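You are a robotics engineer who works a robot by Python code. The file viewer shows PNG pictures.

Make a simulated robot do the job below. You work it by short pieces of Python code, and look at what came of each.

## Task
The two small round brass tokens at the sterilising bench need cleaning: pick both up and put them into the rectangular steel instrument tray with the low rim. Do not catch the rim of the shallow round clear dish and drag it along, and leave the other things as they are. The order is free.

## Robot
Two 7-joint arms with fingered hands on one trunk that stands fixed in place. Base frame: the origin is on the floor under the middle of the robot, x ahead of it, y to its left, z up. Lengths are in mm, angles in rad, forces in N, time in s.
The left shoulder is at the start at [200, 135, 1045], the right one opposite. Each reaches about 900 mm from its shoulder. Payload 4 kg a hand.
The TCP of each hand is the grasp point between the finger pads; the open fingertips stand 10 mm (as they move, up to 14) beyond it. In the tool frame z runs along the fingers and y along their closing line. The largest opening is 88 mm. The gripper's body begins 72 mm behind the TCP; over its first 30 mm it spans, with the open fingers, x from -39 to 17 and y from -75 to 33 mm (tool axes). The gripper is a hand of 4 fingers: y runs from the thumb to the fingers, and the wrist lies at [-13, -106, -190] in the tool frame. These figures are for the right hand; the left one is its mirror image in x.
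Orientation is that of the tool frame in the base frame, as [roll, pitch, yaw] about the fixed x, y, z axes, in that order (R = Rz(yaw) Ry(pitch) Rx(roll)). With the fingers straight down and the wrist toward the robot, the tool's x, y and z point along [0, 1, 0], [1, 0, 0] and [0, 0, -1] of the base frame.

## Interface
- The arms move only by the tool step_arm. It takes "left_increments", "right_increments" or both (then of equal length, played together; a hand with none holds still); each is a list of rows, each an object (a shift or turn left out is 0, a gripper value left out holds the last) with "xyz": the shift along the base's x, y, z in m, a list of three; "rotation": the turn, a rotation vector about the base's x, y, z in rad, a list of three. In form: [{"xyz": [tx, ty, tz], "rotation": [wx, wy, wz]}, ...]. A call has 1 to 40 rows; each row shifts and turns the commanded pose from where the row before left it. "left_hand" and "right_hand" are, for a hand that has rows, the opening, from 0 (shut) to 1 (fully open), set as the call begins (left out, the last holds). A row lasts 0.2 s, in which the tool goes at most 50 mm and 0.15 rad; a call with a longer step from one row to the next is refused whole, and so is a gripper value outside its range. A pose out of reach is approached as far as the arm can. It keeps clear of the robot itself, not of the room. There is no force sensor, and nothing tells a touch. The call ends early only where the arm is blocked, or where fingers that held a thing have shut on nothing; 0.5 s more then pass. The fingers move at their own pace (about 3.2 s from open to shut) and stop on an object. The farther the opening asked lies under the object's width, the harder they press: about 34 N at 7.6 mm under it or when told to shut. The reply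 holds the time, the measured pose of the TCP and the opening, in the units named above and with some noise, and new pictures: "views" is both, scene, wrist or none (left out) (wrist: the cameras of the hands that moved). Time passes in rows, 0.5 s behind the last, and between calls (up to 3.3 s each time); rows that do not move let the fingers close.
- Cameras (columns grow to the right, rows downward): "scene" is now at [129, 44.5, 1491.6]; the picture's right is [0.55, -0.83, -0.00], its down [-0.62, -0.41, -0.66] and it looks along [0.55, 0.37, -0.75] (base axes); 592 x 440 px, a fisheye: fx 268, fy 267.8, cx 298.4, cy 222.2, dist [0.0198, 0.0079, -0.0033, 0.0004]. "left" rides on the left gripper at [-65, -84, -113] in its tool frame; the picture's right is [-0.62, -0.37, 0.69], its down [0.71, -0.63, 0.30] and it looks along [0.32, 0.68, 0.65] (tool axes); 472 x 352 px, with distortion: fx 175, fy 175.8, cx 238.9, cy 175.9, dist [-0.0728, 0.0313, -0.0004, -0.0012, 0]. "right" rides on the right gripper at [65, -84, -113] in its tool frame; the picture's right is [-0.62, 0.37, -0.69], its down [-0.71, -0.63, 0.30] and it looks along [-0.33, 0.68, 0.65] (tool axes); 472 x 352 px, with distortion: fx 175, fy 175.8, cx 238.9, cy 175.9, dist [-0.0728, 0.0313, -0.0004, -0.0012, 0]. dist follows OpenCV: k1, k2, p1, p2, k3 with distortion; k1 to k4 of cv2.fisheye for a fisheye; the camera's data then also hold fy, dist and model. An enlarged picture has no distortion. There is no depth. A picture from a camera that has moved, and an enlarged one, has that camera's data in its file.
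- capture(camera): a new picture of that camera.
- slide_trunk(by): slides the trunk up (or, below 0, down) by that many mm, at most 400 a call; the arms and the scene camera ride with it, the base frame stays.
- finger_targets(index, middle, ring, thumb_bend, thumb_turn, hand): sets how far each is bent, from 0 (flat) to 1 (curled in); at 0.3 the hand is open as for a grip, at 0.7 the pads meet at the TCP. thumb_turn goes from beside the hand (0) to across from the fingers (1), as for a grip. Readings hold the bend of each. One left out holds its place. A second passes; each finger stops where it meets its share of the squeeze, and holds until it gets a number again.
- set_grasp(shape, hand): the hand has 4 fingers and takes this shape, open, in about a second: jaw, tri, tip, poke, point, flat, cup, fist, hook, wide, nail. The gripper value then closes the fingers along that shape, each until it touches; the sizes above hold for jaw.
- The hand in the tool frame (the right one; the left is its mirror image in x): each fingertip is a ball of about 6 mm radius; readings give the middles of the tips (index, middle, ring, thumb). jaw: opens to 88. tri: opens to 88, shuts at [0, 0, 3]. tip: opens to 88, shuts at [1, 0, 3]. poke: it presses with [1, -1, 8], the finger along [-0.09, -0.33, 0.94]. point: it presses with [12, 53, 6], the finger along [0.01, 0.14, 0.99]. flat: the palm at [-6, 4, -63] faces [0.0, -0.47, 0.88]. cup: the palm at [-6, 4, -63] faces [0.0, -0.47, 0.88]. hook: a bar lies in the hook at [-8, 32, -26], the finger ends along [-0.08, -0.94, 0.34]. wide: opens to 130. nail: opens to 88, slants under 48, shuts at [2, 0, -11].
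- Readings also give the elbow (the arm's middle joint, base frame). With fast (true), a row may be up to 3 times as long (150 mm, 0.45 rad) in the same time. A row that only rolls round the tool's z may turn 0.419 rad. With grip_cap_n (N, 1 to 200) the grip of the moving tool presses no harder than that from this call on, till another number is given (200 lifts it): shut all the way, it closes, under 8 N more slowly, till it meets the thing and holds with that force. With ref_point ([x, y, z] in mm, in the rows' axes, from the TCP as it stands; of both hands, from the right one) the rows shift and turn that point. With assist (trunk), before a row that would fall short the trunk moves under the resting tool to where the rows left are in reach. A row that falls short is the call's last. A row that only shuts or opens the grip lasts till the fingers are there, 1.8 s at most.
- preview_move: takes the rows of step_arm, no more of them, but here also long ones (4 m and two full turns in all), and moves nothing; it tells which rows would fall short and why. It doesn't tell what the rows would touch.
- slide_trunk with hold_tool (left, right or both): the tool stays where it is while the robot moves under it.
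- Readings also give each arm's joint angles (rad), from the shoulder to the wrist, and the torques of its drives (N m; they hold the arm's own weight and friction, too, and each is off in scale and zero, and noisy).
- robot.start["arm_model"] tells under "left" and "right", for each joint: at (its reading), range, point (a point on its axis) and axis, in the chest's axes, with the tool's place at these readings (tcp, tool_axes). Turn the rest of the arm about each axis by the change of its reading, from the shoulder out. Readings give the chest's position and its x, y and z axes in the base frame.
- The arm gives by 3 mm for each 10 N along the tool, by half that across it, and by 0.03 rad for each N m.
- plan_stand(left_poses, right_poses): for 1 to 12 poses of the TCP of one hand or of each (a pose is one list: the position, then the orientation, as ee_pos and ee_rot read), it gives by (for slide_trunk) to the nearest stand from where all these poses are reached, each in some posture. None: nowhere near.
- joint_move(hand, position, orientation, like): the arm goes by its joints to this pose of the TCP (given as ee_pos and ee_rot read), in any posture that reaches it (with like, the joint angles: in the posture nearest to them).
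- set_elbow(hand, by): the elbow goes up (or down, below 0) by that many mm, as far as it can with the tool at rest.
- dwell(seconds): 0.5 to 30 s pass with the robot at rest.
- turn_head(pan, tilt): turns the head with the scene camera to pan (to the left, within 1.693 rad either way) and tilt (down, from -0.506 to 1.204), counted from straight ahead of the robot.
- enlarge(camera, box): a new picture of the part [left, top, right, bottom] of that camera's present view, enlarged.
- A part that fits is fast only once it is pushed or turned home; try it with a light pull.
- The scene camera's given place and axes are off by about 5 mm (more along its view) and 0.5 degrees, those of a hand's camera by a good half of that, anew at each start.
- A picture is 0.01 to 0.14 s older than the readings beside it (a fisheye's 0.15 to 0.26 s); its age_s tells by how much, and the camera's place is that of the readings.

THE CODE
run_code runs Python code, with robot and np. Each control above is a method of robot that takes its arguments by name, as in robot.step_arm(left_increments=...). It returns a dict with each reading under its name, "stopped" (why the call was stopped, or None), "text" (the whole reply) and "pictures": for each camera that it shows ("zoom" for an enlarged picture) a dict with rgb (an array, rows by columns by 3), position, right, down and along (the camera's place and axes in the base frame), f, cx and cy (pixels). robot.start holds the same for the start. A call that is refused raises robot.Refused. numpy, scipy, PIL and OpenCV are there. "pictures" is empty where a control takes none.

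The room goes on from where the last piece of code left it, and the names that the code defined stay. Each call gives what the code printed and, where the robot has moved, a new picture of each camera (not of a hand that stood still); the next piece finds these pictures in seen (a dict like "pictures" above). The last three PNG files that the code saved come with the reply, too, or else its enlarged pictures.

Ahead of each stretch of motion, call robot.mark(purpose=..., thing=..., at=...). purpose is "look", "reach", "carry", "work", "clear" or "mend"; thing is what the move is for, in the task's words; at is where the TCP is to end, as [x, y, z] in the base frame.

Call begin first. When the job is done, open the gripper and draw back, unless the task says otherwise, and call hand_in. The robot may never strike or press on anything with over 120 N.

Request:
begin()

```text
The code runs in /workdir/runs/start0.
clock: 0.0
left_ee_pos: [595.8, 232.1, 1107.9]
left_ee_rot: [-3.14, 0.0, 1.57]
left_width: 87.6
left_shape: jaw
left_bend: [0.3, 0.3, 0.3, 0.3, 0.97]
left_fingertips: [[-5.5, 48.6, 1.8], [8.1, 50.0, 3.1], [22.7, 50.3, -0.3], [0.0, -49.7, 1.2]]
left_joint angles: [0.318, -0.089, -0.044, 2.119, 0.422, 0.538, -0.663]
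left_joint torques: [0.27, -5.75, 0.11, -5.97, 0.21, -0.48, 0.04]
left_elbow: [203.5, 134.9, 1409.1]
right_ee_pos: [547.5, -265.8, 1083.0]
right_ee_rot: [-3.139, 0.0, 1.571]
right_width: 87.5
right_shape: jaw
right_bend: [0.3, 0.3, 0.3, 0.3, 0.97]
right_fingertips: [[4.6, 49.7, 2.2], [-8.6, 50.1, 3.5], [-23.4, 50.1, 0.1], [-0.6, -50.1, 1.6]]
right_joint angles: [0.391, -0.138, -0.134, 2.253, 0.602, 0.529, -0.977]
right_joint torques: [0.57, -4.87, -0.39, -4.78, 0.35, -0.25, -0.07]
right_elbow: [186.0, -137.5, 1409.1]
trunk travel left (down, up): [-500.0, 270.0]
chest position: [201.1, -0.7, 1045.4]
chest axes: [[1.0, -0.0002, -0.0011], [0.0002, 1.0, 0.0], [0.0011, 0.0, 1.0]]
head pan, tilt: [0.585, 0.845]
at 0 s; pictures: scene, right, left
```

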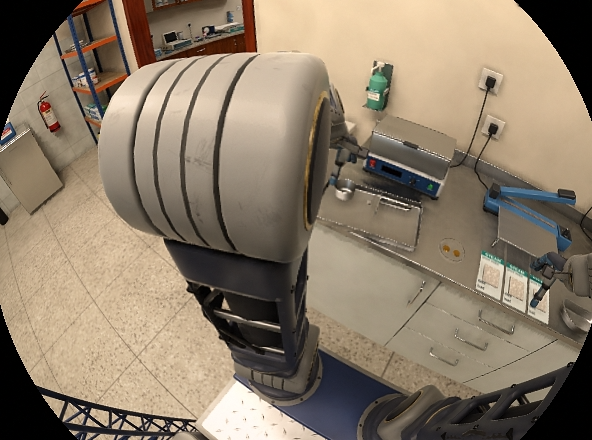

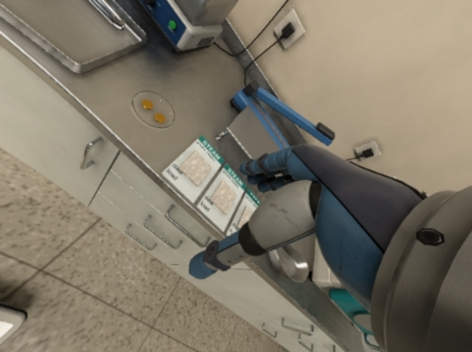

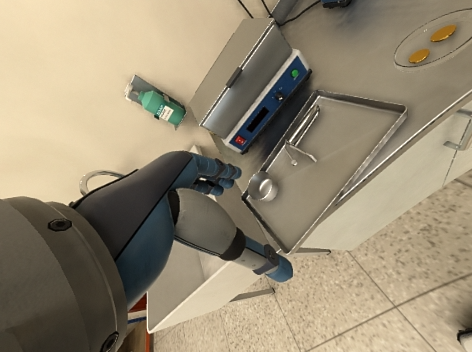

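```python
print(robot.start.keys())
for k,v in robot.start['pictures'].items():
    print(k,{a:b for a,b in v.items() if a!='rgb'})
z1=robot.enlarge(camera='scene',box=[422,225,482,275])
z2=robot.enlarge(camera='right',box=[120,80,190,140])
z3=robot.enlarge(camera='left',box=[382,0,472,80])
for z in (z1,z2,z3):
    print({a:b for a,b in z['pictures']['zoom'].items() if a!='rgb'}, z['pictures']['zoom']['rgb'].shape)
print(z1['text'])
print(robot.start['arm_model'])
```

```text
dict_keys(['stopped', 'text', 'clock', 'left_ee_pos', 'left_ee_rot', 'left_width', 'left_shape', 'left_bend', 'left_fingertips', 'left_joint angles', 'left_joint torques', 'left_elbow', 'right_ee_pos', 'right_ee_rot', 'right_width', 'right_shape', 'right_bend', 'right_fingertips', 'right_joint angles', 'right_joint torques', 'right_elbow', 'trunk travel left (down, up)', 'chest position', 'chest axes', 'head pan, tilt', 'pictures', 'arm_model'])
scene {'position': array([ 129. ,   44.5, 1491.6]), 'right': array([ 5.513e-01, -8.343e-01, -6.000e-04]), 'down': array([-0.6244, -0.4121, -0.6635]), 'along': array([ 0.5533,  0.3662, -0.7481]), 'f': 268.0, 'cx': 298.4, 'cy': 222.2, 'fy': 267.8, 'dist': array([ 0.0198,  0.0079, -0.0033,  0.0004]), 'model': 'fisheye', 'age_s': 0.243}
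right {'position': array([ 462.2, -201.8, 1194.5]), 'right': array([ 0.3698, -0.6185,  0.6932]), 'down': array([-0.6296, -0.7156, -0.3026]), 'along': array([ 0.6833, -0.3246, -0.654 ]), 'f': 175.0, 'cx': 238.9, 'cy': 175.9, 'fy': 175.8, 'dist': array([-0.0728,  0.0313, -0.0004, -0.0012,  0.    ]), 'model': 'radial', 'age_s': 0.032}
left {'position': array([ 511.6,  166.9, 1221.9]), 'right': array([-0.3694, -0.6202, -0.692 ]), 'down': array([-0.6305,  0.7143, -0.3038]), 'along': array([ 0.6828,  0.3241, -0.6548]), 'f': 175.0, 'cx': 238.9, 'cy': 175.9, 'fy': 175.8, 'dist': array([-0.0728,  0.0313, -0.0004, -0.0012,  0.    ]), 'model': 'radial', 'age_s': 0.032}
{'position': array([ 129. ,   44.5, 1491.6]), 'right': array([ 5.513e-01, -8.343e-01, -6.000e-04]), 'down': array([-0.6244, -0.4121, -0.6635]), 'along': array([ 0.5533,  0.3662, -0.7481]), 'f': 1832.3, 'cx': -905.8, 'cy': 70.1, 'age_s': 0.243} (592, 592, 3)
{'position': array([ 462.2, -201.8, 1194.5]), 'right': array([ 0.3698, -0.6185,  0.6932]), 'down': array([-0.6296, -0.7156, -0.3026]), 'along': array([ 0.6833, -0.3246, -0.654 ]), 'f': 974.0, 'cx': 715.9, 'cy': 551.1, 'age_s': 0.032} (351, 472, 3)
{'position': array([ 511.6,  166.9, 1221.9]), 'right': array([-0.3694, -0.6202, -0.692 ]), 'down': array([-0.6305,  0.7143, -0.3038]), 'along': array([ 0.6828,  0.3241, -0.6548]), 'f': 731.4, 'cx': -566.5, 'cy': 755.2, 'age_s': 0.032} (351, 472, 3)
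6.84 times; it has an f, cx and cy of its own
{'left': {'at': [0.31817, -0.08884, -0.04276, 2.11935, 0.42202, 0.53686, -0.6634], 'range': [[-2.16421, 2.16421], [-1.46608, 2.05949], [-2.56563, 2.56563], [0.03491, 2.56563], [-2.86234, 2.86234], [-2.00713, 2.00713], [-3.00197, 3.00197]], 'point': [[-1.0, 135.0, -149.5], [-1.1, 135.0, 0.5], [-10.4, 132.0, 108.2], [2.6, 138.0, 362.8], [103.7, 176.1, 350.7], [286.2, 244.5, 254.4], [328.4, 244.5, 198.6]], 'axis': [[-0.0011, 0.0, 1.0], [-0.3128, 0.9498, -0.0003], [0.0854, 0.0278, -0.996], [-0.353, 0.9356, -0.0042], [-0.8396, -0.3148, 0.4428], [-0.4912, 0.788, -0.3711], [-0.6027, 0.0002, 0.798]], 'slides': [False, False, False, False, False, False, False], 'tcp': [392.3, 231.9, 64.7], 'tool_axes': [[0.0002, 1.0, 0.0], [1.0, -0.0002, 0.0011], [0.0011, 0.0, -1.0]]}, 'right': {'at': [0.39148, -0.13753, -0.13422, 2.25339, 0.60196, 0.52971, -0.97808], 'range': [[-2.16421, 2.16421], [-1.46608, 2.05949], [-2.56563, 2.56563], [0.03491, 2.56563], [-2.86234, 2.86234], [-2.00713, 2.00713], [-3.00197, 3.00197]], 'point': [[-1.0, -135.0, -149.5], [-1.1, -135.0, 0.5], [-15.0, -129.3, 107.6], [-15.5, -134.6, 362.5], [77.0, -187.6, 341.1], [238.9, -278.8, 228.4], [281.1, -278.8, 172.5]], 'axis': [[0.0011, 0.0, -1.0], [0.3816, 0.9243, 0.0004], [-0.1278, 0.0523, 0.9904], [0.5006, 0.8655, 0.0189], [0.745, -0.4196, -0.5186], [0.6623, 0.5584, 0.4996], [0.6025, -0.0005, -0.7981]], 'slides': [False, False, False, False, False, False, False], 'tcp': [345.0, -266.3, 38.7], 'tool_axes': [[0.0004, 1.0, -0.0003], [1.0, -0.0004, 0.0008], [0.0008, -0.0003, -1.0]]}}
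at 0 s; pictures: 002_zoom.png, 003_zoom.png, 004_zoom.png
```

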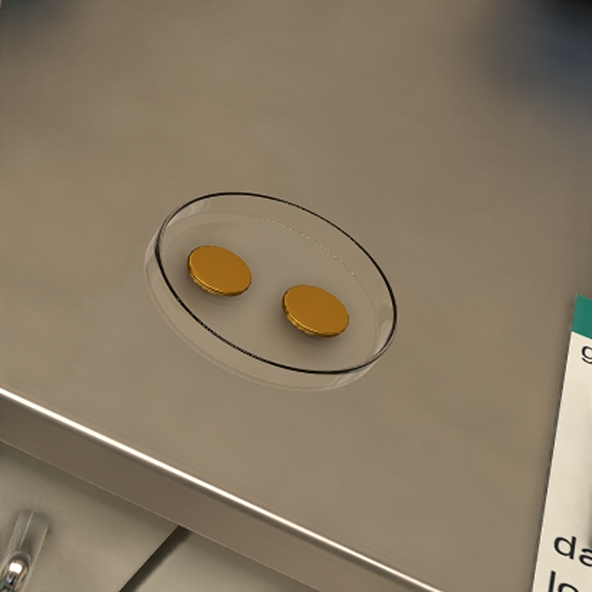

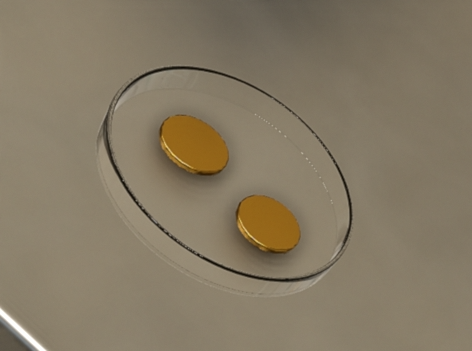

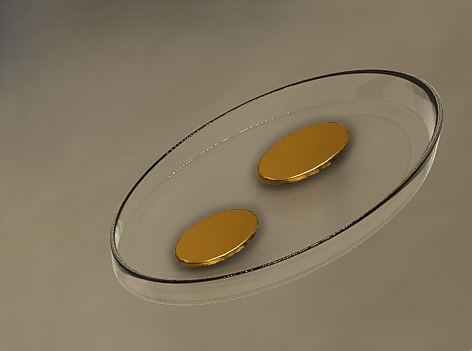

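```python
import cv2
from PIL import Image
from scipy.spatial.transform import Rotation as Rot
from scipy.optimize import least_squares
Z1,Z2,Z3=[z['pictures']['zoom'] for z in (z1,z2,z3)]
def ray(p,u,v):
    if 'dist' in p:
        K=np.array([[p['f'],0,p['cx']],[0,p['fy'],p['cy']],[0,0,1.]])
        pt=np.array([[[u,v]]],float)
        if p['model']=='fisheye': x,y=cv2.fisheye.undistortPoints(pt,K,np.array(p['dist'],float))[0,0]
        else: x,y=cv2.undistortPointsIter(pt,K,np.array(p['dist'],float),None,None,(3,100,1e-9))[0,0]
    else:
        x=(u-p['cx'])/p['f'];y=(v-p['cy'])/p['f']
    d=x*p['right']+y*p['down']+p['along']
    return np.array(p['position'],float),d/np.linalg.norm(d)
def proj(p,X):
    X=np.atleast_2d(X)-p['position']
    c=np.stack([X@p['right'],X@p['down'],X@p['along']],1)
    if 'dist' in p:
        K=np.array([[p['f'],0,p['cx']],[0,p['fy'],p['cy']],[0,0,1.]])
        if p['model']=='fisheye': return cv2.fisheye.projectPoints(c[None],np.zeros(3),np.zeros(3),K,np.array(p['dist'],float))[0].reshape(-1,2)
        return cv2.projectPoints(c,np.zeros(3),np.zeros(3),K,np.array(p['dist'],float))[0].reshape(-1,2)
    return np.stack([c[:,0]/c[:,2]*p['f']+p['cx'],c[:,1]/c[:,2]*p['f']+p['cy']],1)
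def tri(obs):
    A=np.zeros((3,3));b=np.zeros(3);rs=[ray(*o) for o in obs]
    for o,d in rs:
        M=np.eye(3)-np.outer(d,d);A+=M;b+=M@o
    X=np.linalg.solve(A,b)
    return X,[round(float(np.linalg.norm(np.cross(X-o,d))),1) for o,d in rs]
def onz(p,u,v,z):
    o,d=ray(p,u,v);return o+d*(z-o[2])/d[2]
np.set_printoptions(precision=2,suppress=True)
print(tri([(Z1,219.5,269.5),(Z2,195,144),(Z3,217,236)]))
print(tri([(Z1,316,309.5),(Z2,269,223),(Z3,303,151)]))
print(tri([(Z2,195,144),(Z3,217,236)]))
print(tri([(Z2,269,223),(Z3,303,151)]))
z4=robot.enlarge(camera='scene',box=[310,160,440,270])
z5=robot.enlarge(camera='left',box=[225,80,420,260])
z6=robot.enlarge(camera='left',box=[402,18,466,70])
Z4,Z5,Z6=[z['pictures']['zoom'] for z in (z4,z5,z6)]
```

```text
(array([735.7 , -92.32, 872.73]), [11.7, 4.2, 7.9])
(array([ 736.26, -128.23,  872.46]), [12.0, 4.4, 8.0])
(array([735.09, -89.93, 865.15]), [1.3, 1.3])
(array([ 735.54, -125.93,  864.89]), [1.2, 1.2])
at 0 s; pictures: 005_zoom.png, 006_zoom.png, 007_zoom.png
```

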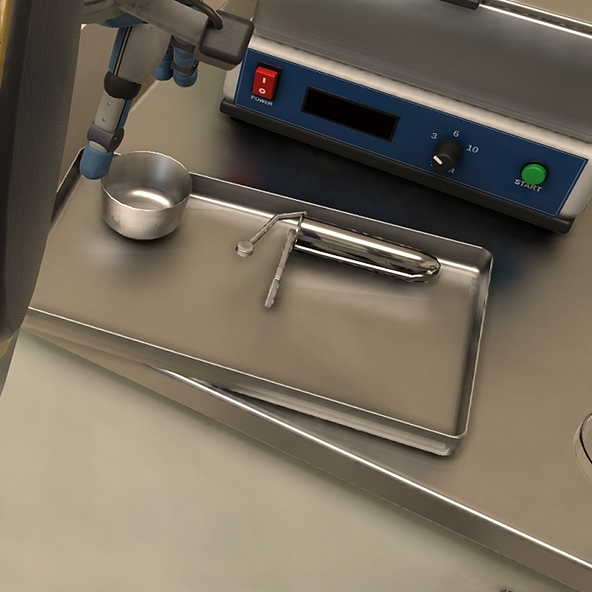

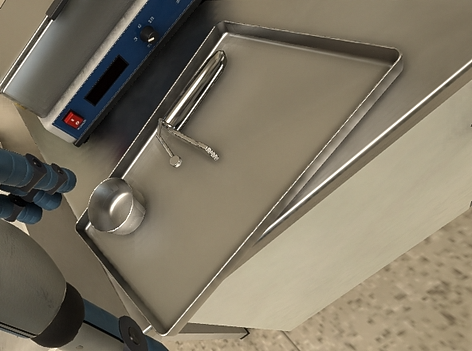

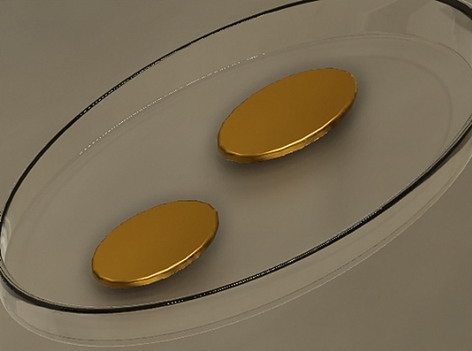

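```python
def tokmask(p):
    hsv=cv2.cvtColor(p['rgb'],cv2.COLOR_RGB2HSV)
    m=((hsv[...,1]>150)&(hsv[...,0]>10)&(hsv[...,0]<28)&(hsv[...,2]>90)).astype(np.uint8)
    m=cv2.morphologyEx(m,cv2.MORPH_OPEN,np.ones((5,5),np.uint8))
    cs,_=cv2.findContours(m,cv2.RETR_EXTERNAL,cv2.CHAIN_APPROX_NONE)
    return [c[:,0,:].astype(float) for c in cs if len(c)>40]
def circfit(P):
    A=np.c_[2*P[:,:2],np.ones(len(P))];b=(P[:,:2]**2).sum(1)
    s=np.linalg.lstsq(A,b,rcond=None)[0];r=np.sqrt(s[2]+s[0]**2+s[1]**2)
    return s[:2],round(r,2),round(np.std(np.linalg.norm(P[:,:2]-s[:2],axis=1)),2)
for n,p in (('s',Z1),('r',Z2),('l',Z3),('l6',Z6)):
    for c in tokmask(p):
        print(n,circfit(np.array([onz(p,u,v,865) for u,v in c])))
rim={'s':(Z1,[(156,245),(175,210),(232,193),(300,208),(360,250),(396,312),(380,352),(322,372),(260,360),(200,324),(168,285)]),
'r':(Z2,[(106,130),(125,86),(180,67),(240,83),(300,123),(340,175),(351,220),(325,268),(280,280),(220,265),(160,225),(120,175)]),
'l':(Z3,[(112,242),(140,180),(200,130),(280,88),(365,71),(420,82),(441,115),(420,165),(360,215),(280,258),(190,282),(135,274)])}
for z in (865,870,875,880):
    for n,(p,pts) in rim.items():
        print(z,n,circfit(np.array([onz(p,u,v,z) for u,v in pts])))
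# tray
print(tri([(Z4,492,252),(Z5,222,21)]),tri([(Z4,463,438),(Z5,402,51)]),tri([(Z4,82,150),(Z5,76,226)]))
for u,v in [(222,21),(402,51),(166,336),(76,226),(220,55),(215,157),(176,161),(115,205)]:
    print(onz(Z5,u,v,880))
z7=robot.enlarge(camera='right',box=[20,0,180,110]);Z7=z7['pictures']['zoom']
z8=robot.enlarge(camera='scene',box=[400,150,592,340]);Z8=z8['pictures']['zoom']
```

```text
s (array([ 758.17, -138.07]), np.float64(12.33), np.float64(0.69))
s (array([ 757.67, -100.92]), np.float64(12.34), np.float64(0.7))
r (array([ 737.25, -126.1 ]), np.float64(11.53), np.float64(0.48))
r (array([736.99, -89.79]), np.float64(11.58), np.float64(0.57))
l (array([734.62, -89.22]), np.float64(11.38), np.float64(0.54))
l (array([ 734.65, -125.05]), np.float64(11.33), np.float64(0.41))
l6 (array([734.35, -88.91]), np.float64(11.57), np.float64(0.67))
l6 (array([ 734.25, -124.62]), np.float64(11.64), np.float64(0.73))
865 s (array([ 765.46, -121.24]), np.float64(45.28), np.float64(0.34))
865 r (array([ 742.74, -105.81]), np.float64(44.19), np.float64(0.52))
865 l (array([ 738.99, -112.67]), np.float64(43.67), np.float64(0.6))
870 s (array([ 760.38, -119.91]), np.float64(44.92), np.float64(0.33))
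870 r (array([ 738.48, -107.27]), np.float64(43.52), np.float64(0.51))
870 l (array([ 735.81, -108.76]), np.float64(43.06), np.float64(0.59))
875 s (array([ 755.31, -118.59]), np.float64(44.56), np.float64(0.33))
875 r (array([ 734.23, -108.73]), np.float64(42.85), np.float64(0.5))
875 l (array([ 732.62, -104.84]), np.float64(42.44), np.float64(0.59))
880 s (array([ 750.23, -117.27]), np.float64(44.2), np.float64(0.33))
880 r (array([ 729.97, -110.18]), np.float64(42.18), np.float64(0.5))
880 l (array([ 729.43, -100.92]), np.float64(41.83), np.float64(0.58))
(array([858.65,  31.26, 892.92]), [10.4, 10.4]) (array([671.37,  -0.41, 892.76]), [8.4, 8.4]) (array([764.49, 337.31, 928.48]), [2.4, 2.4])
[858.02  33.02 880.  ]
[670.54   0.88 880.  ]
[610.93 328.79 880.  ]
[804.5  362.27 880.  ]
[821.42  68.72 880.  ]
[723.61 162.56 880.  ]
[757.67 195.21 880.  ]
[778.86 292.83 880.  ]
at 0 s; pictures: 008_zoom.png, 009_zoom.png
```

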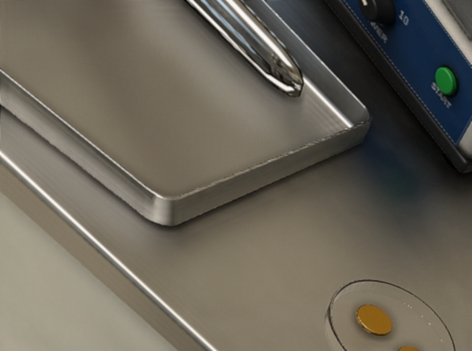

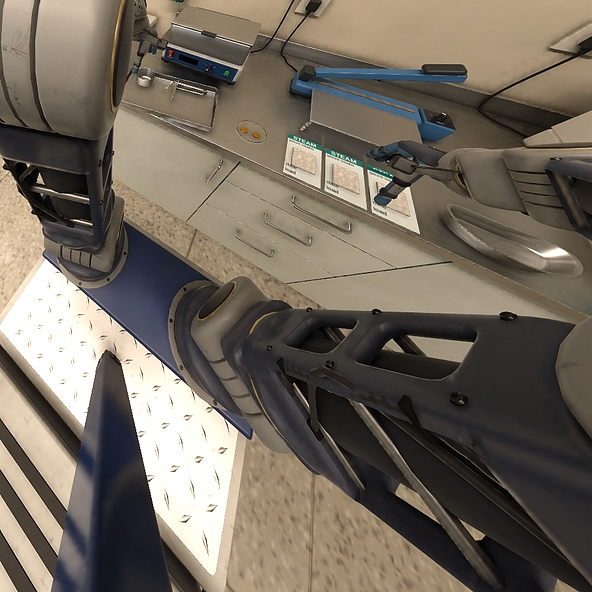

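```python
robot.mark(purpose="reach",thing="first brass token",at=[735,-90,868])
r=robot.set_grasp(shape='nail',hand='right')
print(r['text'])
pv=robot.preview_move(right_increments=[{"xyz":[0.188,0.176,-0.14]},{"xyz":[0,0,-0.08]},{"xyz":[0,0,0.06]},{"xyz":[0,0.19,0]},{"xyz":[0,0,-0.06]}])
print(pv['text'])
```

```text
clock: 0.9
left_ee_pos: [595.6, 232.5, 1107.9]
left_ee_rot: [-3.14, 0.0, 1.57]
left_width: 87.6
left_shape: jaw
left_bend: [0.3, 0.3, 0.3, 0.3, 0.97]
left_fingertips: [[-5.5, 48.6, 1.8], [8.1, 50.0, 3.1], [22.7, 50.3, -0.3], [0.0, -49.7, 1.2]]
left_joint angles: [0.319, -0.089, -0.044, 2.119, 0.421, 0.539, -0.663]
left_joint torques: [0.1, -5.64, 0.2, -5.89, 0.21, -0.48, 0.03]
left_elbow: [203.5, 134.9, 1409.1]
right_ee_pos: [547.3, -265.4, 1083.2]
right_ee_rot: [-3.139, 0.0, 1.571]
right_width: 88.1
right_shape: nail
right_bend: [0.31, 0.9, 0.93, 0.33, 0.97]
right_fingertips: [[0.2, 48.9, 2.8], [-7.7, -2.7, -34.2], [-20.5, -6.0, -43.7], [-0.6, -50.1, 1.6]]
right_joint angles: [0.393, -0.138, -0.133, 2.253, 0.599, 0.531, -0.974]
right_joint torques: [0.6, -4.88, -0.39, -4.82, 0.38, -0.24, -0.07]
right_elbow: [186.2, -135.9, 1406.6]
trunk travel left (down, up): [-500.0, 270.0]
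chest position: [201.1, -0.7, 1045.4]
chest axes: [[1.0, 0.0, -0.0011], [0.0, 1.0, 0.0], [0.0011, 0.0, 1.0]]
head pan, tilt: [0.585, 0.845]
every row is in reach
right fingertips at the last pose, as now bent (base frame): [[783.0, 100.0, 861.0], [731.0, 92.0, 898.0], [728.0, 79.0, 907.0], [684.0, 100.0, 862.0]]
at 1 s; pictures: scene
```

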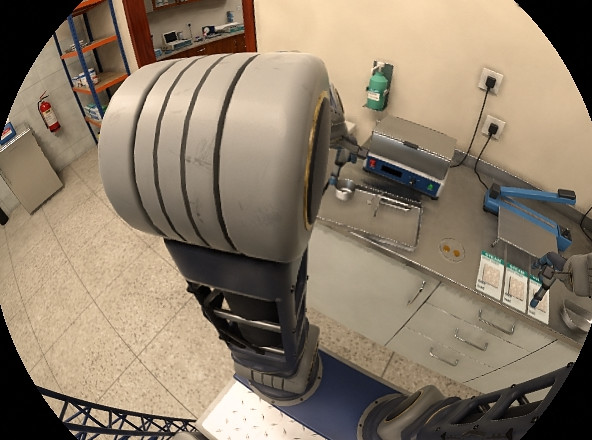

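```python
cmd=np.array([547.5,-265.8,1083.0])
def rows_through(pts,n):
    # smooth (Bezier) path from cmd through control points, eased
    P=np.vstack([cmd]+[np.array(p,float) for p in pts])
    t=np.linspace(0,1,400)[:,None]
    Q=[np.repeat(p[None],400,0) for p in P]
    while len(Q)>1: Q=[(1-t)*a+t*b for a,b in zip(Q[:-1],Q[1:])]
    C=Q[0];s=np.r_[0,np.cumsum(np.linalg.norm(np.diff(C,axis=0),axis=1))]
    u=(1-np.cos(np.pi*np.arange(n+1)/n))/2*s[-1]
    W=np.stack([np.interp(u,s,C[:,i]) for i in range(3)],1)
    return W
def play(W,**kw):
    global cmd,last
    rows=[{"xyz":(d/1000).tolist()} for d in np.diff(W,axis=0)]
    last=robot.step_arm(right_increments=rows,**kw)
    cmd=np.array(W[-1],float)
    show(last);return last
def show(r):
    for k in ('stopped','clock','right_ee_pos','right_ee_rot','right_width','right_bend','right_fingertips','right_joint torques','chest position'): print(k,r[k])
r=play(rows_through([[720,-100,1010],[735,-90,920]],12),right_hand=33/88,views='both')
H1=r['pictures']['right'];rH1=r
print(proj(H1,[[735.5,-89.5,865],[735.5,-125.5,865],r['right_ee_pos']]))
```

```text
stopped None
clock 4.4
right_ee_pos [734.5, -89.7, 921.4]
right_ee_rot [-3.139, 0.0, 1.571]
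right_width 32.2
right_bend [0.64, 0.93, 0.95, 0.44, 1.0]
right_fingertips [[1.4, 22.1, -10.0], [-7.5, -2.7, -40.6], [-21.8, -5.9, -45.7], [1.7, -23.2, -11.3]]
right_joint torques [0.23, -14.37, -1.2, -3.39, 0.15, -0.41, -0.04]
chest position [201.4, -0.6, 1045.3]
[[196.85 215.8 ]
 [218.5  235.53]
 [230.46 207.16]]
at 4 s; pictures: scene, right
```

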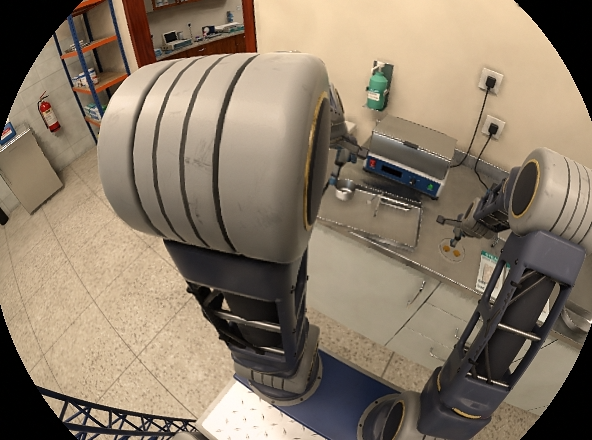

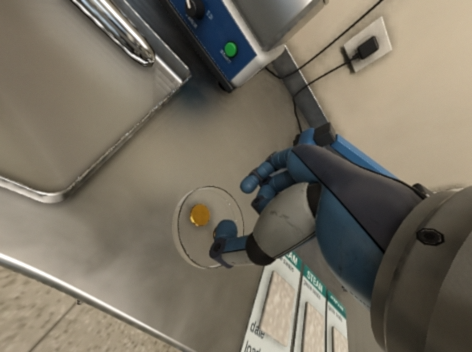

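```python
A1=robot.enlarge(camera='right',box=[160,165,280,275])['pictures']['zoom']
A2=robot.enlarge(camera='scene',box=[425,205,485,265])['pictures']['zoom']
A3=robot.enlarge(camera='left',box=[372,0,472,80])['pictures']['zoom']
def tips(r,h='right'):
    R=Rot.from_euler('xyz',r[h+'_ee_rot']).as_matrix()
    return np.array(r[h+'_ee_pos'])+np.array(r[h+'_fingertips'])@R.T
T=tips(rH1);print(T)
for n,p in (('r',A1),('s',A2),('l',A3)):
    print(n,p['position'],p['f'],proj(p,T[[0,3]]))
    for c in tokmask(p):
        print(n,c.mean(0),circfit(np.array([onz(p,u,v,865) for u,v in c])))
```

```text
[[ 756.63  -88.3   931.34]
 [ 731.91  -97.2   962.01]
 [ 728.72 -111.5   967.12]
 [ 711.33  -88.    932.76]]
r [ 650.2  -25.1 1035.2] 544.6 [[319.59  65.47]
 [258.14 191.13]]
r [175.05 155.27] (array([739.72, -92.39]), np.float64(11.75), np.float64(0.35))
s [ 129.4   44.7 1491.5] 1832.3 [[236.19 279.29]
 [213.27 354.78]]
s [289.55 432.55] (array([ 758.13, -138.24]), np.float64(12.25), np.float64(0.58))
s [192.81 391.96] (array([ 757.39, -101.06]), np.float64(12.46), np.float64(0.63))
l [ 511.4  167.3 1222. ] 727.1 [[166.72  94.18]
 [306.05  93.  ]]
l [232.93 236.08] (array([734.49, -89.17]), np.float64(11.34), np.float64(0.47))
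l [319.55 152.53] (array([ 734.16, -124.17]), np.float64(10.78), np.float64(0.95))
at 4 s; pictures: 015_zoom.png, 016_zoom.png, 017_zoom.png
```

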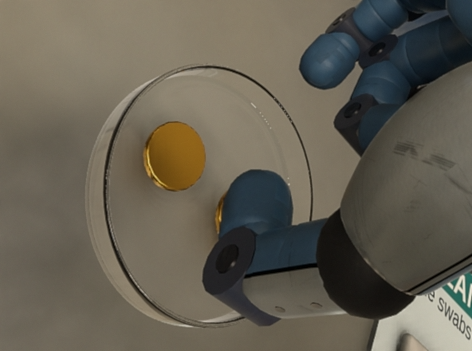

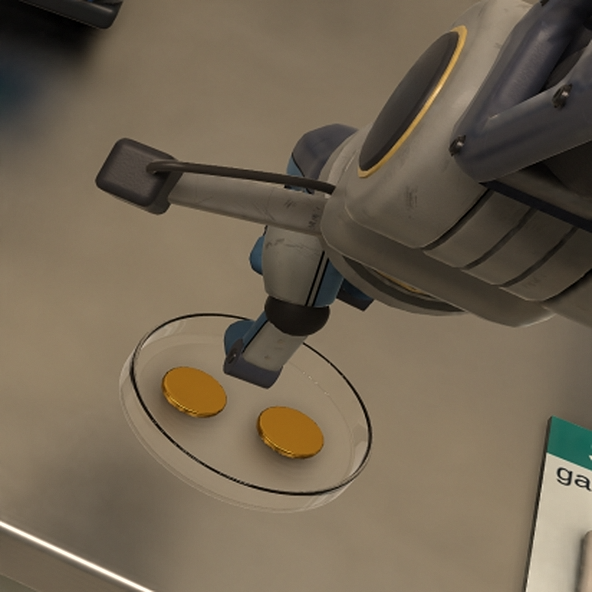

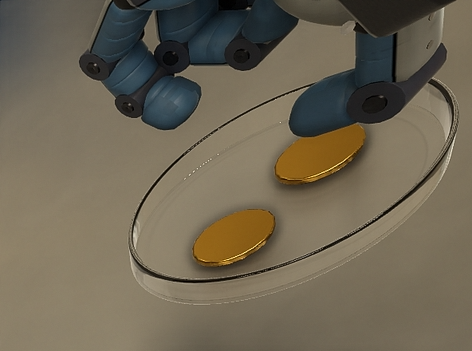

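```python
B1=robot.enlarge(camera='right',box=[195,140,305,275])['pictures']['zoom']
B3=robot.enlarge(camera='left',box=[400,0,472,55])['pictures']['zoom']
B2=robot.enlarge(camera='scene',box=[435,222,470,262])['pictures']['zoom']
def save(p,name,s=2,pts=None,X=None):
    im=cv2.resize(p['rgb'],None,fx=s,fy=s,interpolation=cv2.INTER_CUBIC)
    im=(255*(im/255.)**0.7).astype(np.uint8)
    if X is not None: pts=proj(p,X)
    if pts is not None:
        for u,v in pts: cv2.circle(im,(int(round((u+.5)*s-.5)),int(round((v+.5)*s-.5))),2,(255,0,0),-1)
    Image.fromarray(im).save(name)
save(A1,'a1.png',2.5,X=T);save(A3,'a3.png',2.5,X=T);save(B2,'b2.png',1.5,X=T)
```

```text
at 4 s; pictures: a1.png, a3.png, b2.png
```

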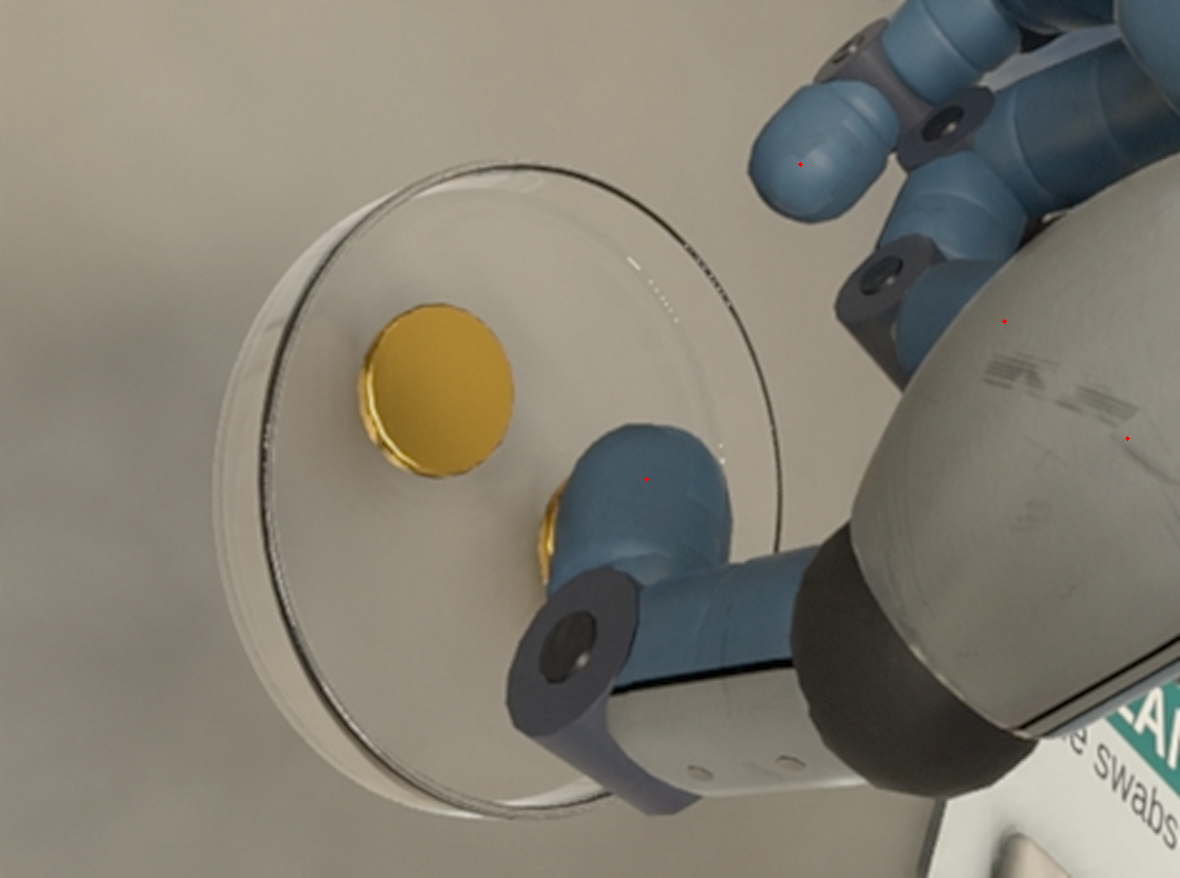

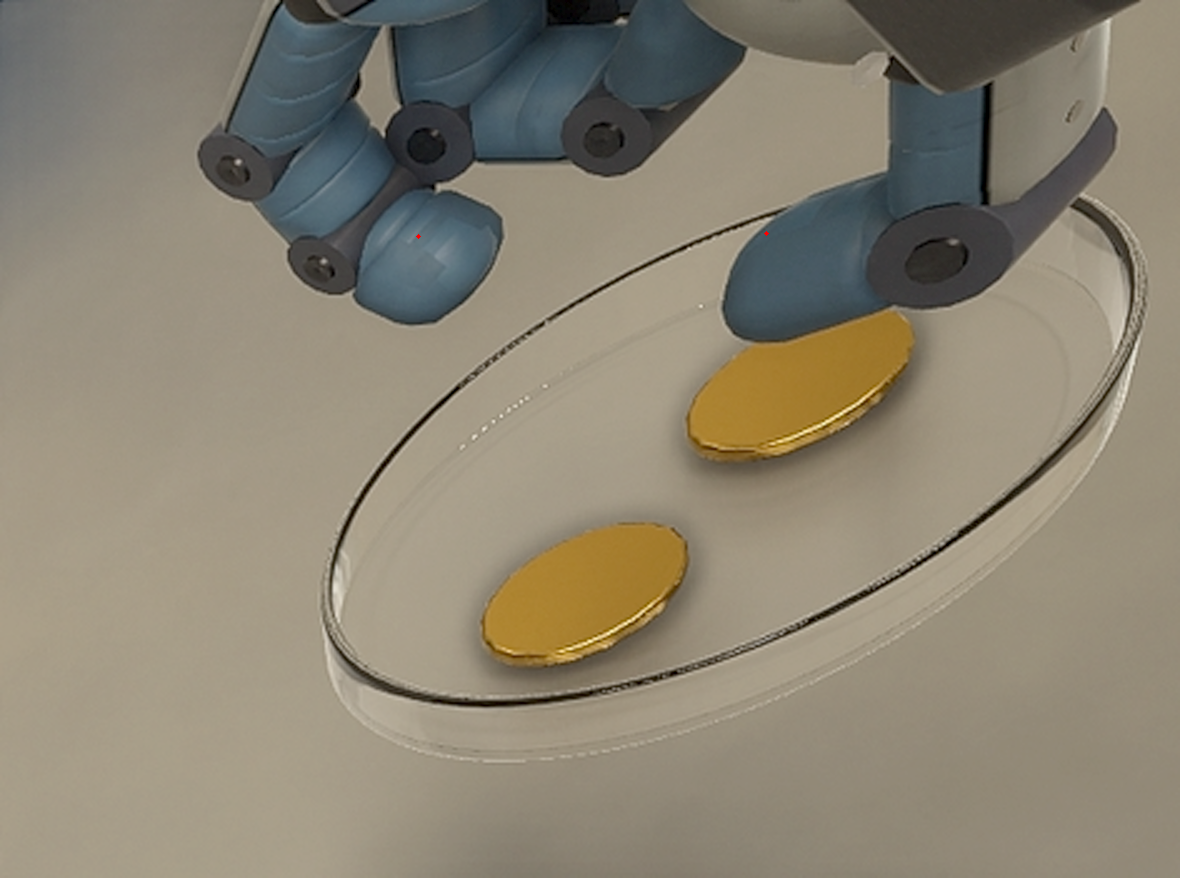

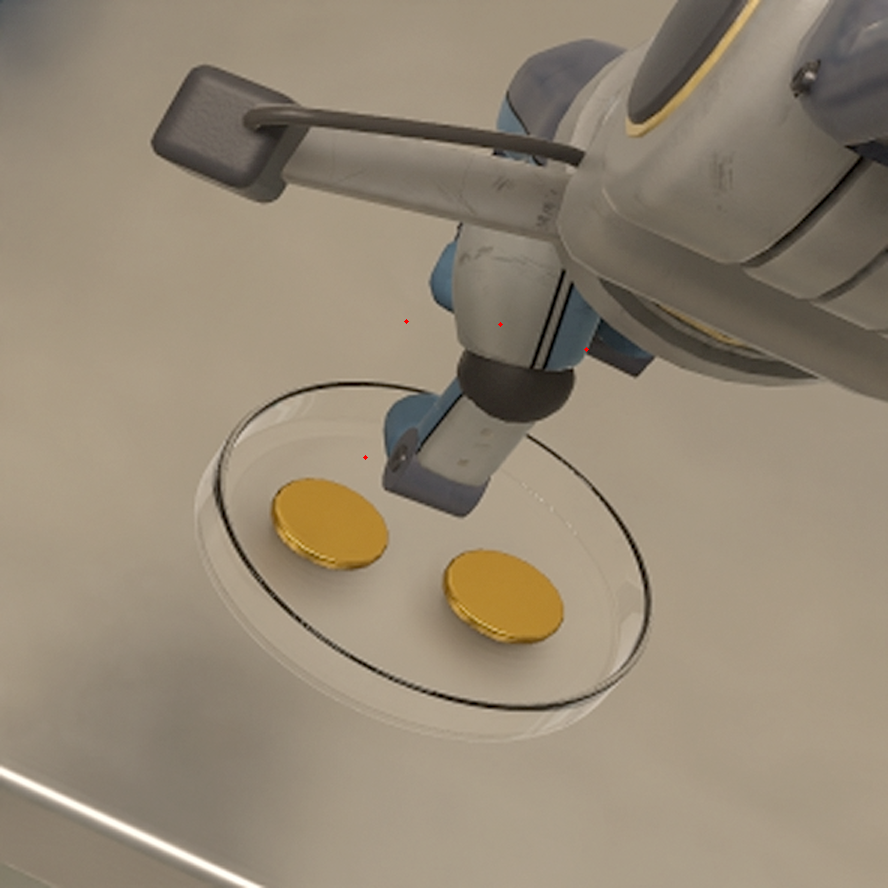

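```python
def sc(u,v,s): return ((u+.5)/s-.5,(v+.5)/s-.5)
def corr(p,c):
    B=np.stack([p['right'],p['down'],p['along']],1)
    U,_,Vt=np.linalg.svd(B);B=U@Vt
    q=dict(p);q['position']=p['position']+B@c[:3];B2_=B@Rot.from_rotvec(c[3:]).as_matrix()
    q['right'],q['down'],q['along']=B2_.T;return q
obs={
'tokA':[('s',Z1,219.7,268.8),('r',Z2,195.5,143),('l',Z3,217,235.5),('r',A1,*sc(441,388,2.5))],
'tokB':[('s',Z1,316,309),('r',Z2,269.5,222),('l',Z3,303,150.5)],
'thumbJ':[('r',A1,*sc(568,648,2.5)),('l',A3,*sc(936,259,2.5)),('s',B2,*sc(401,456,1.5))],
'scr1':[('r',A1,*sc(700,773,2.5)),('l',A3,*sc(1074,111,2.5)),('s',B2,*sc(463,461,1.5))],
'scr2':[('r',A1,*sc(791,763,2.5)),('l',A3,*sc(1077,42,2.5)),('s',B2,*sc(484,432,1.5))],
'idxDIP':[('r',A1,*sc(848,50,2.5)),('l',A3,*sc(319,267,2.5))],
'midPIP':[('r',A1,*sc(943,123,2.5)),('l',A3,*sc(426,144,2.5))],
'midDIP':[('r',A1,*sc(882,276,2.5)),('l',A3,*sc(603,138,2.5))],
'green':[('s',Z4,535,173),('r',Z7,445,80),('r',H1,230.5,49.5),('l',robot.start['pictures']['left'],295.5,73.5)],
'trayNear':[('s',Z4,461,437),('r',Z7,169,197),('l',Z5,401,52),('r',H1,56,194)],
}
rimobs=[('s',)+rim['s'],('r',)+rim['r'],('l',)+rim['l'],('r',A1,[sc(u,v,2.5) for u,v in [(265,460),(290,335),(340,245),(420,183),(520,164),(600,186),(690,248),(750,350),(780,490),(275,570),(320,680),(400,775),(510,815)]])]
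names=list(obs)
def unpack(x):
    C={'r':x[0:6],'l':x[6:12],'s':x[12:18]};return C,x[18:22],dict(zip(names,x[22:].reshape(-1,3)))
def res(x):
    C,rm,P=unpack(x);o=[]
    for k,(sp,sr) in {'r':(3,.0052),'l':(3.2,.006),'s':(6,.0087)}.items(): o+=list(C[k][:3]/sp)+list(C[k][3:]/sr)
    for n in names:
        for k,p,u,v in obs[n]:
            q=corr(p,C[k]);d=np.linalg.norm(P[n]-q['position'])
            o+=list((proj(q,P[n])[0]-[u,v])/max(0.7,0.5*p['f']/d))
    for k,p,pts in rimobs:
        q=corr(p,C[k])
        o+=[(np.linalg.norm(onz(q,u,v,rm[2])[:2]-rm[:2])-rm[3])/1.0 for u,v in pts]
    q=corr(A1,C['r'])
    o+=list((proj(q,T[0])[0]-sc(808,163,2.5))/3)+list((proj(q,T[3])[0]-sc(648,492,2.5))/5)
    return np.array(o)
x0=np.r_[np.zeros(18),736,-108,871,43,np.concatenate([tri([o[1:] for o in obs[n]])[0] for n in names])]
s=least_squares(res,x0,x_scale='jac');C,rm,P=unpack(s.x)
sd=np.sqrt(np.diag(np.linalg.inv(s.jac.T@s.jac)))
print(s.cost,len(s.fun));print({k:(v[:3],np.degrees(v[3:])) for k,v in C.items()});print('rim',rm,sd[18:22])
for i,n in enumerate(names): print(n,P[n],sd[22+3*i:25+3*i],P[n]-rH1['right_ee_pos'])
qa=corr(A1,C['r'])
print('tok',circfit(np.array([onz(qa,u,v,P['tokA'][2]-0.5) for u,v in tokmask(A1)[0]])))
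for z in (856,858,860,862,864):
    print(z,[round(np.linalg.norm(onz(qa,*sc(u,v,2.5),z)[:2]-rm[:2]),1) for u,v in [(213,490),(240,350),(230,610)]],[round(np.linalg.norm(onz(corr(A3,C['l']),*sc(u,v,2.5),z)[:2]-rm[:2]),1) for u,v in [(500,762),(700,728),(900,635)]])
```

```text
18.37688392522948 130
{'r': (array([-1.51,  1.17,  1.67]), array([0.47, 0.34, 0.25])), 'l': (array([-2.97, -2.42, -2.64]), array([ 0.26, -0.39,  0.06])), 's': (array([0.06, 1.69, 9.66]), array([-0.22, -0.45,  0.44]))}
rim [ 738.11 -108.15  875.63   43.16] [1.51 1.21 1.8  0.2 ]
tokA [737.59 -90.15 869.32] [1.52 1.18 1.84] [  3.09  -0.45 -52.08]
tokB [ 737.77 -126.01  869.24] [1.51 1.22 1.79] [  3.27 -36.31 -52.16]
thumbJ [690.76 -82.24 941.12] [1.46 1.26 1.78] [-43.74   7.46  19.72]
scr1 [685.25 -90.12 951.87] [1.45 1.29 1.74] [-49.25  -0.42  30.47]
scr2 [686.03 -89.99 960.5 ] [1.46 1.3  1.73] [-48.47  -0.29  39.1 ]
idxDIP [768.21 -82.35 938.27] [2.28 1.71 2.32] [33.71  7.35 16.87]
midPIP [759.59 -91.16 948.86] [2.38 1.93 2.39] [25.09 -1.46 27.46]
midDIP [736.18 -91.19 948.95] [2.56 2.4  2.85] [ 1.68 -1.49 27.55]
green [921.12  31.1  925.11] [2.66 1.26 2.24] [186.62 120.8    3.71]
trayNear [673.18   2.54 886.36] [1.46 1.11 1.96] [-61.32  92.24 -35.04]
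tok (array([738.52, -90.17]), np.float64(11.39), np.float64(0.33))
856 [np.float64(40.2), np.float64(41.2), np.float64(40.3)] [np.float64(38.8), np.float64(38.0), np.float64(38.9)]
858 [np.float64(41.1), np.float64(41.9), np.float64(41.2)] [np.float64(40.2), np.float64(39.7), np.float64(40.3)]
860 [np.float64(42.0), np.float64(42.6), np.float64(42.1)] [np.float64(41.7), np.float64(41.4), np.float64(41.6)]
862 [np.float64(42.9), np.float64(43.3), np.float64(43.0)] [np.float64(43.1), np.float64(43.2), np.float64(43.0)]
864 [np.float64(43.8), np.float64(44.0), np.float64(43.9)] [np.float64(44.6), np.float64(44.9), np.float64(44.5)]
at 4 s; pictures: none, as the robot has not moved
```

```python
D1=robot.enlarge(camera='right',box=[168,190,232,240])['pictures']['zoom']
D3=robot.enlarge(camera='left',box=[400,38,440,72])['pictures']['zoom']
D2=robot.enlarge(camera='scene',box=[437,235,467,265])['pictures']['zoom']
print(D1['f'],D2['f'],D3['f'])
save(D1,'d1.png',2.5);save(D3,'d3.png',2.5)
def crop(p,l,t,r,b):
    q=dict(p);q['rgb']=p['rgb'][t:b,l:r];q['cx']=p['cx']-l;q['cy']=p['cy']-t;return q
D2c=crop(D2,130,160,460,440);save(D2c,'d2.png',3.5)
```

```text
1203.0 2208.4 1713.0
at 4 s; pictures: d1.png, d3.png, d2.png
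```

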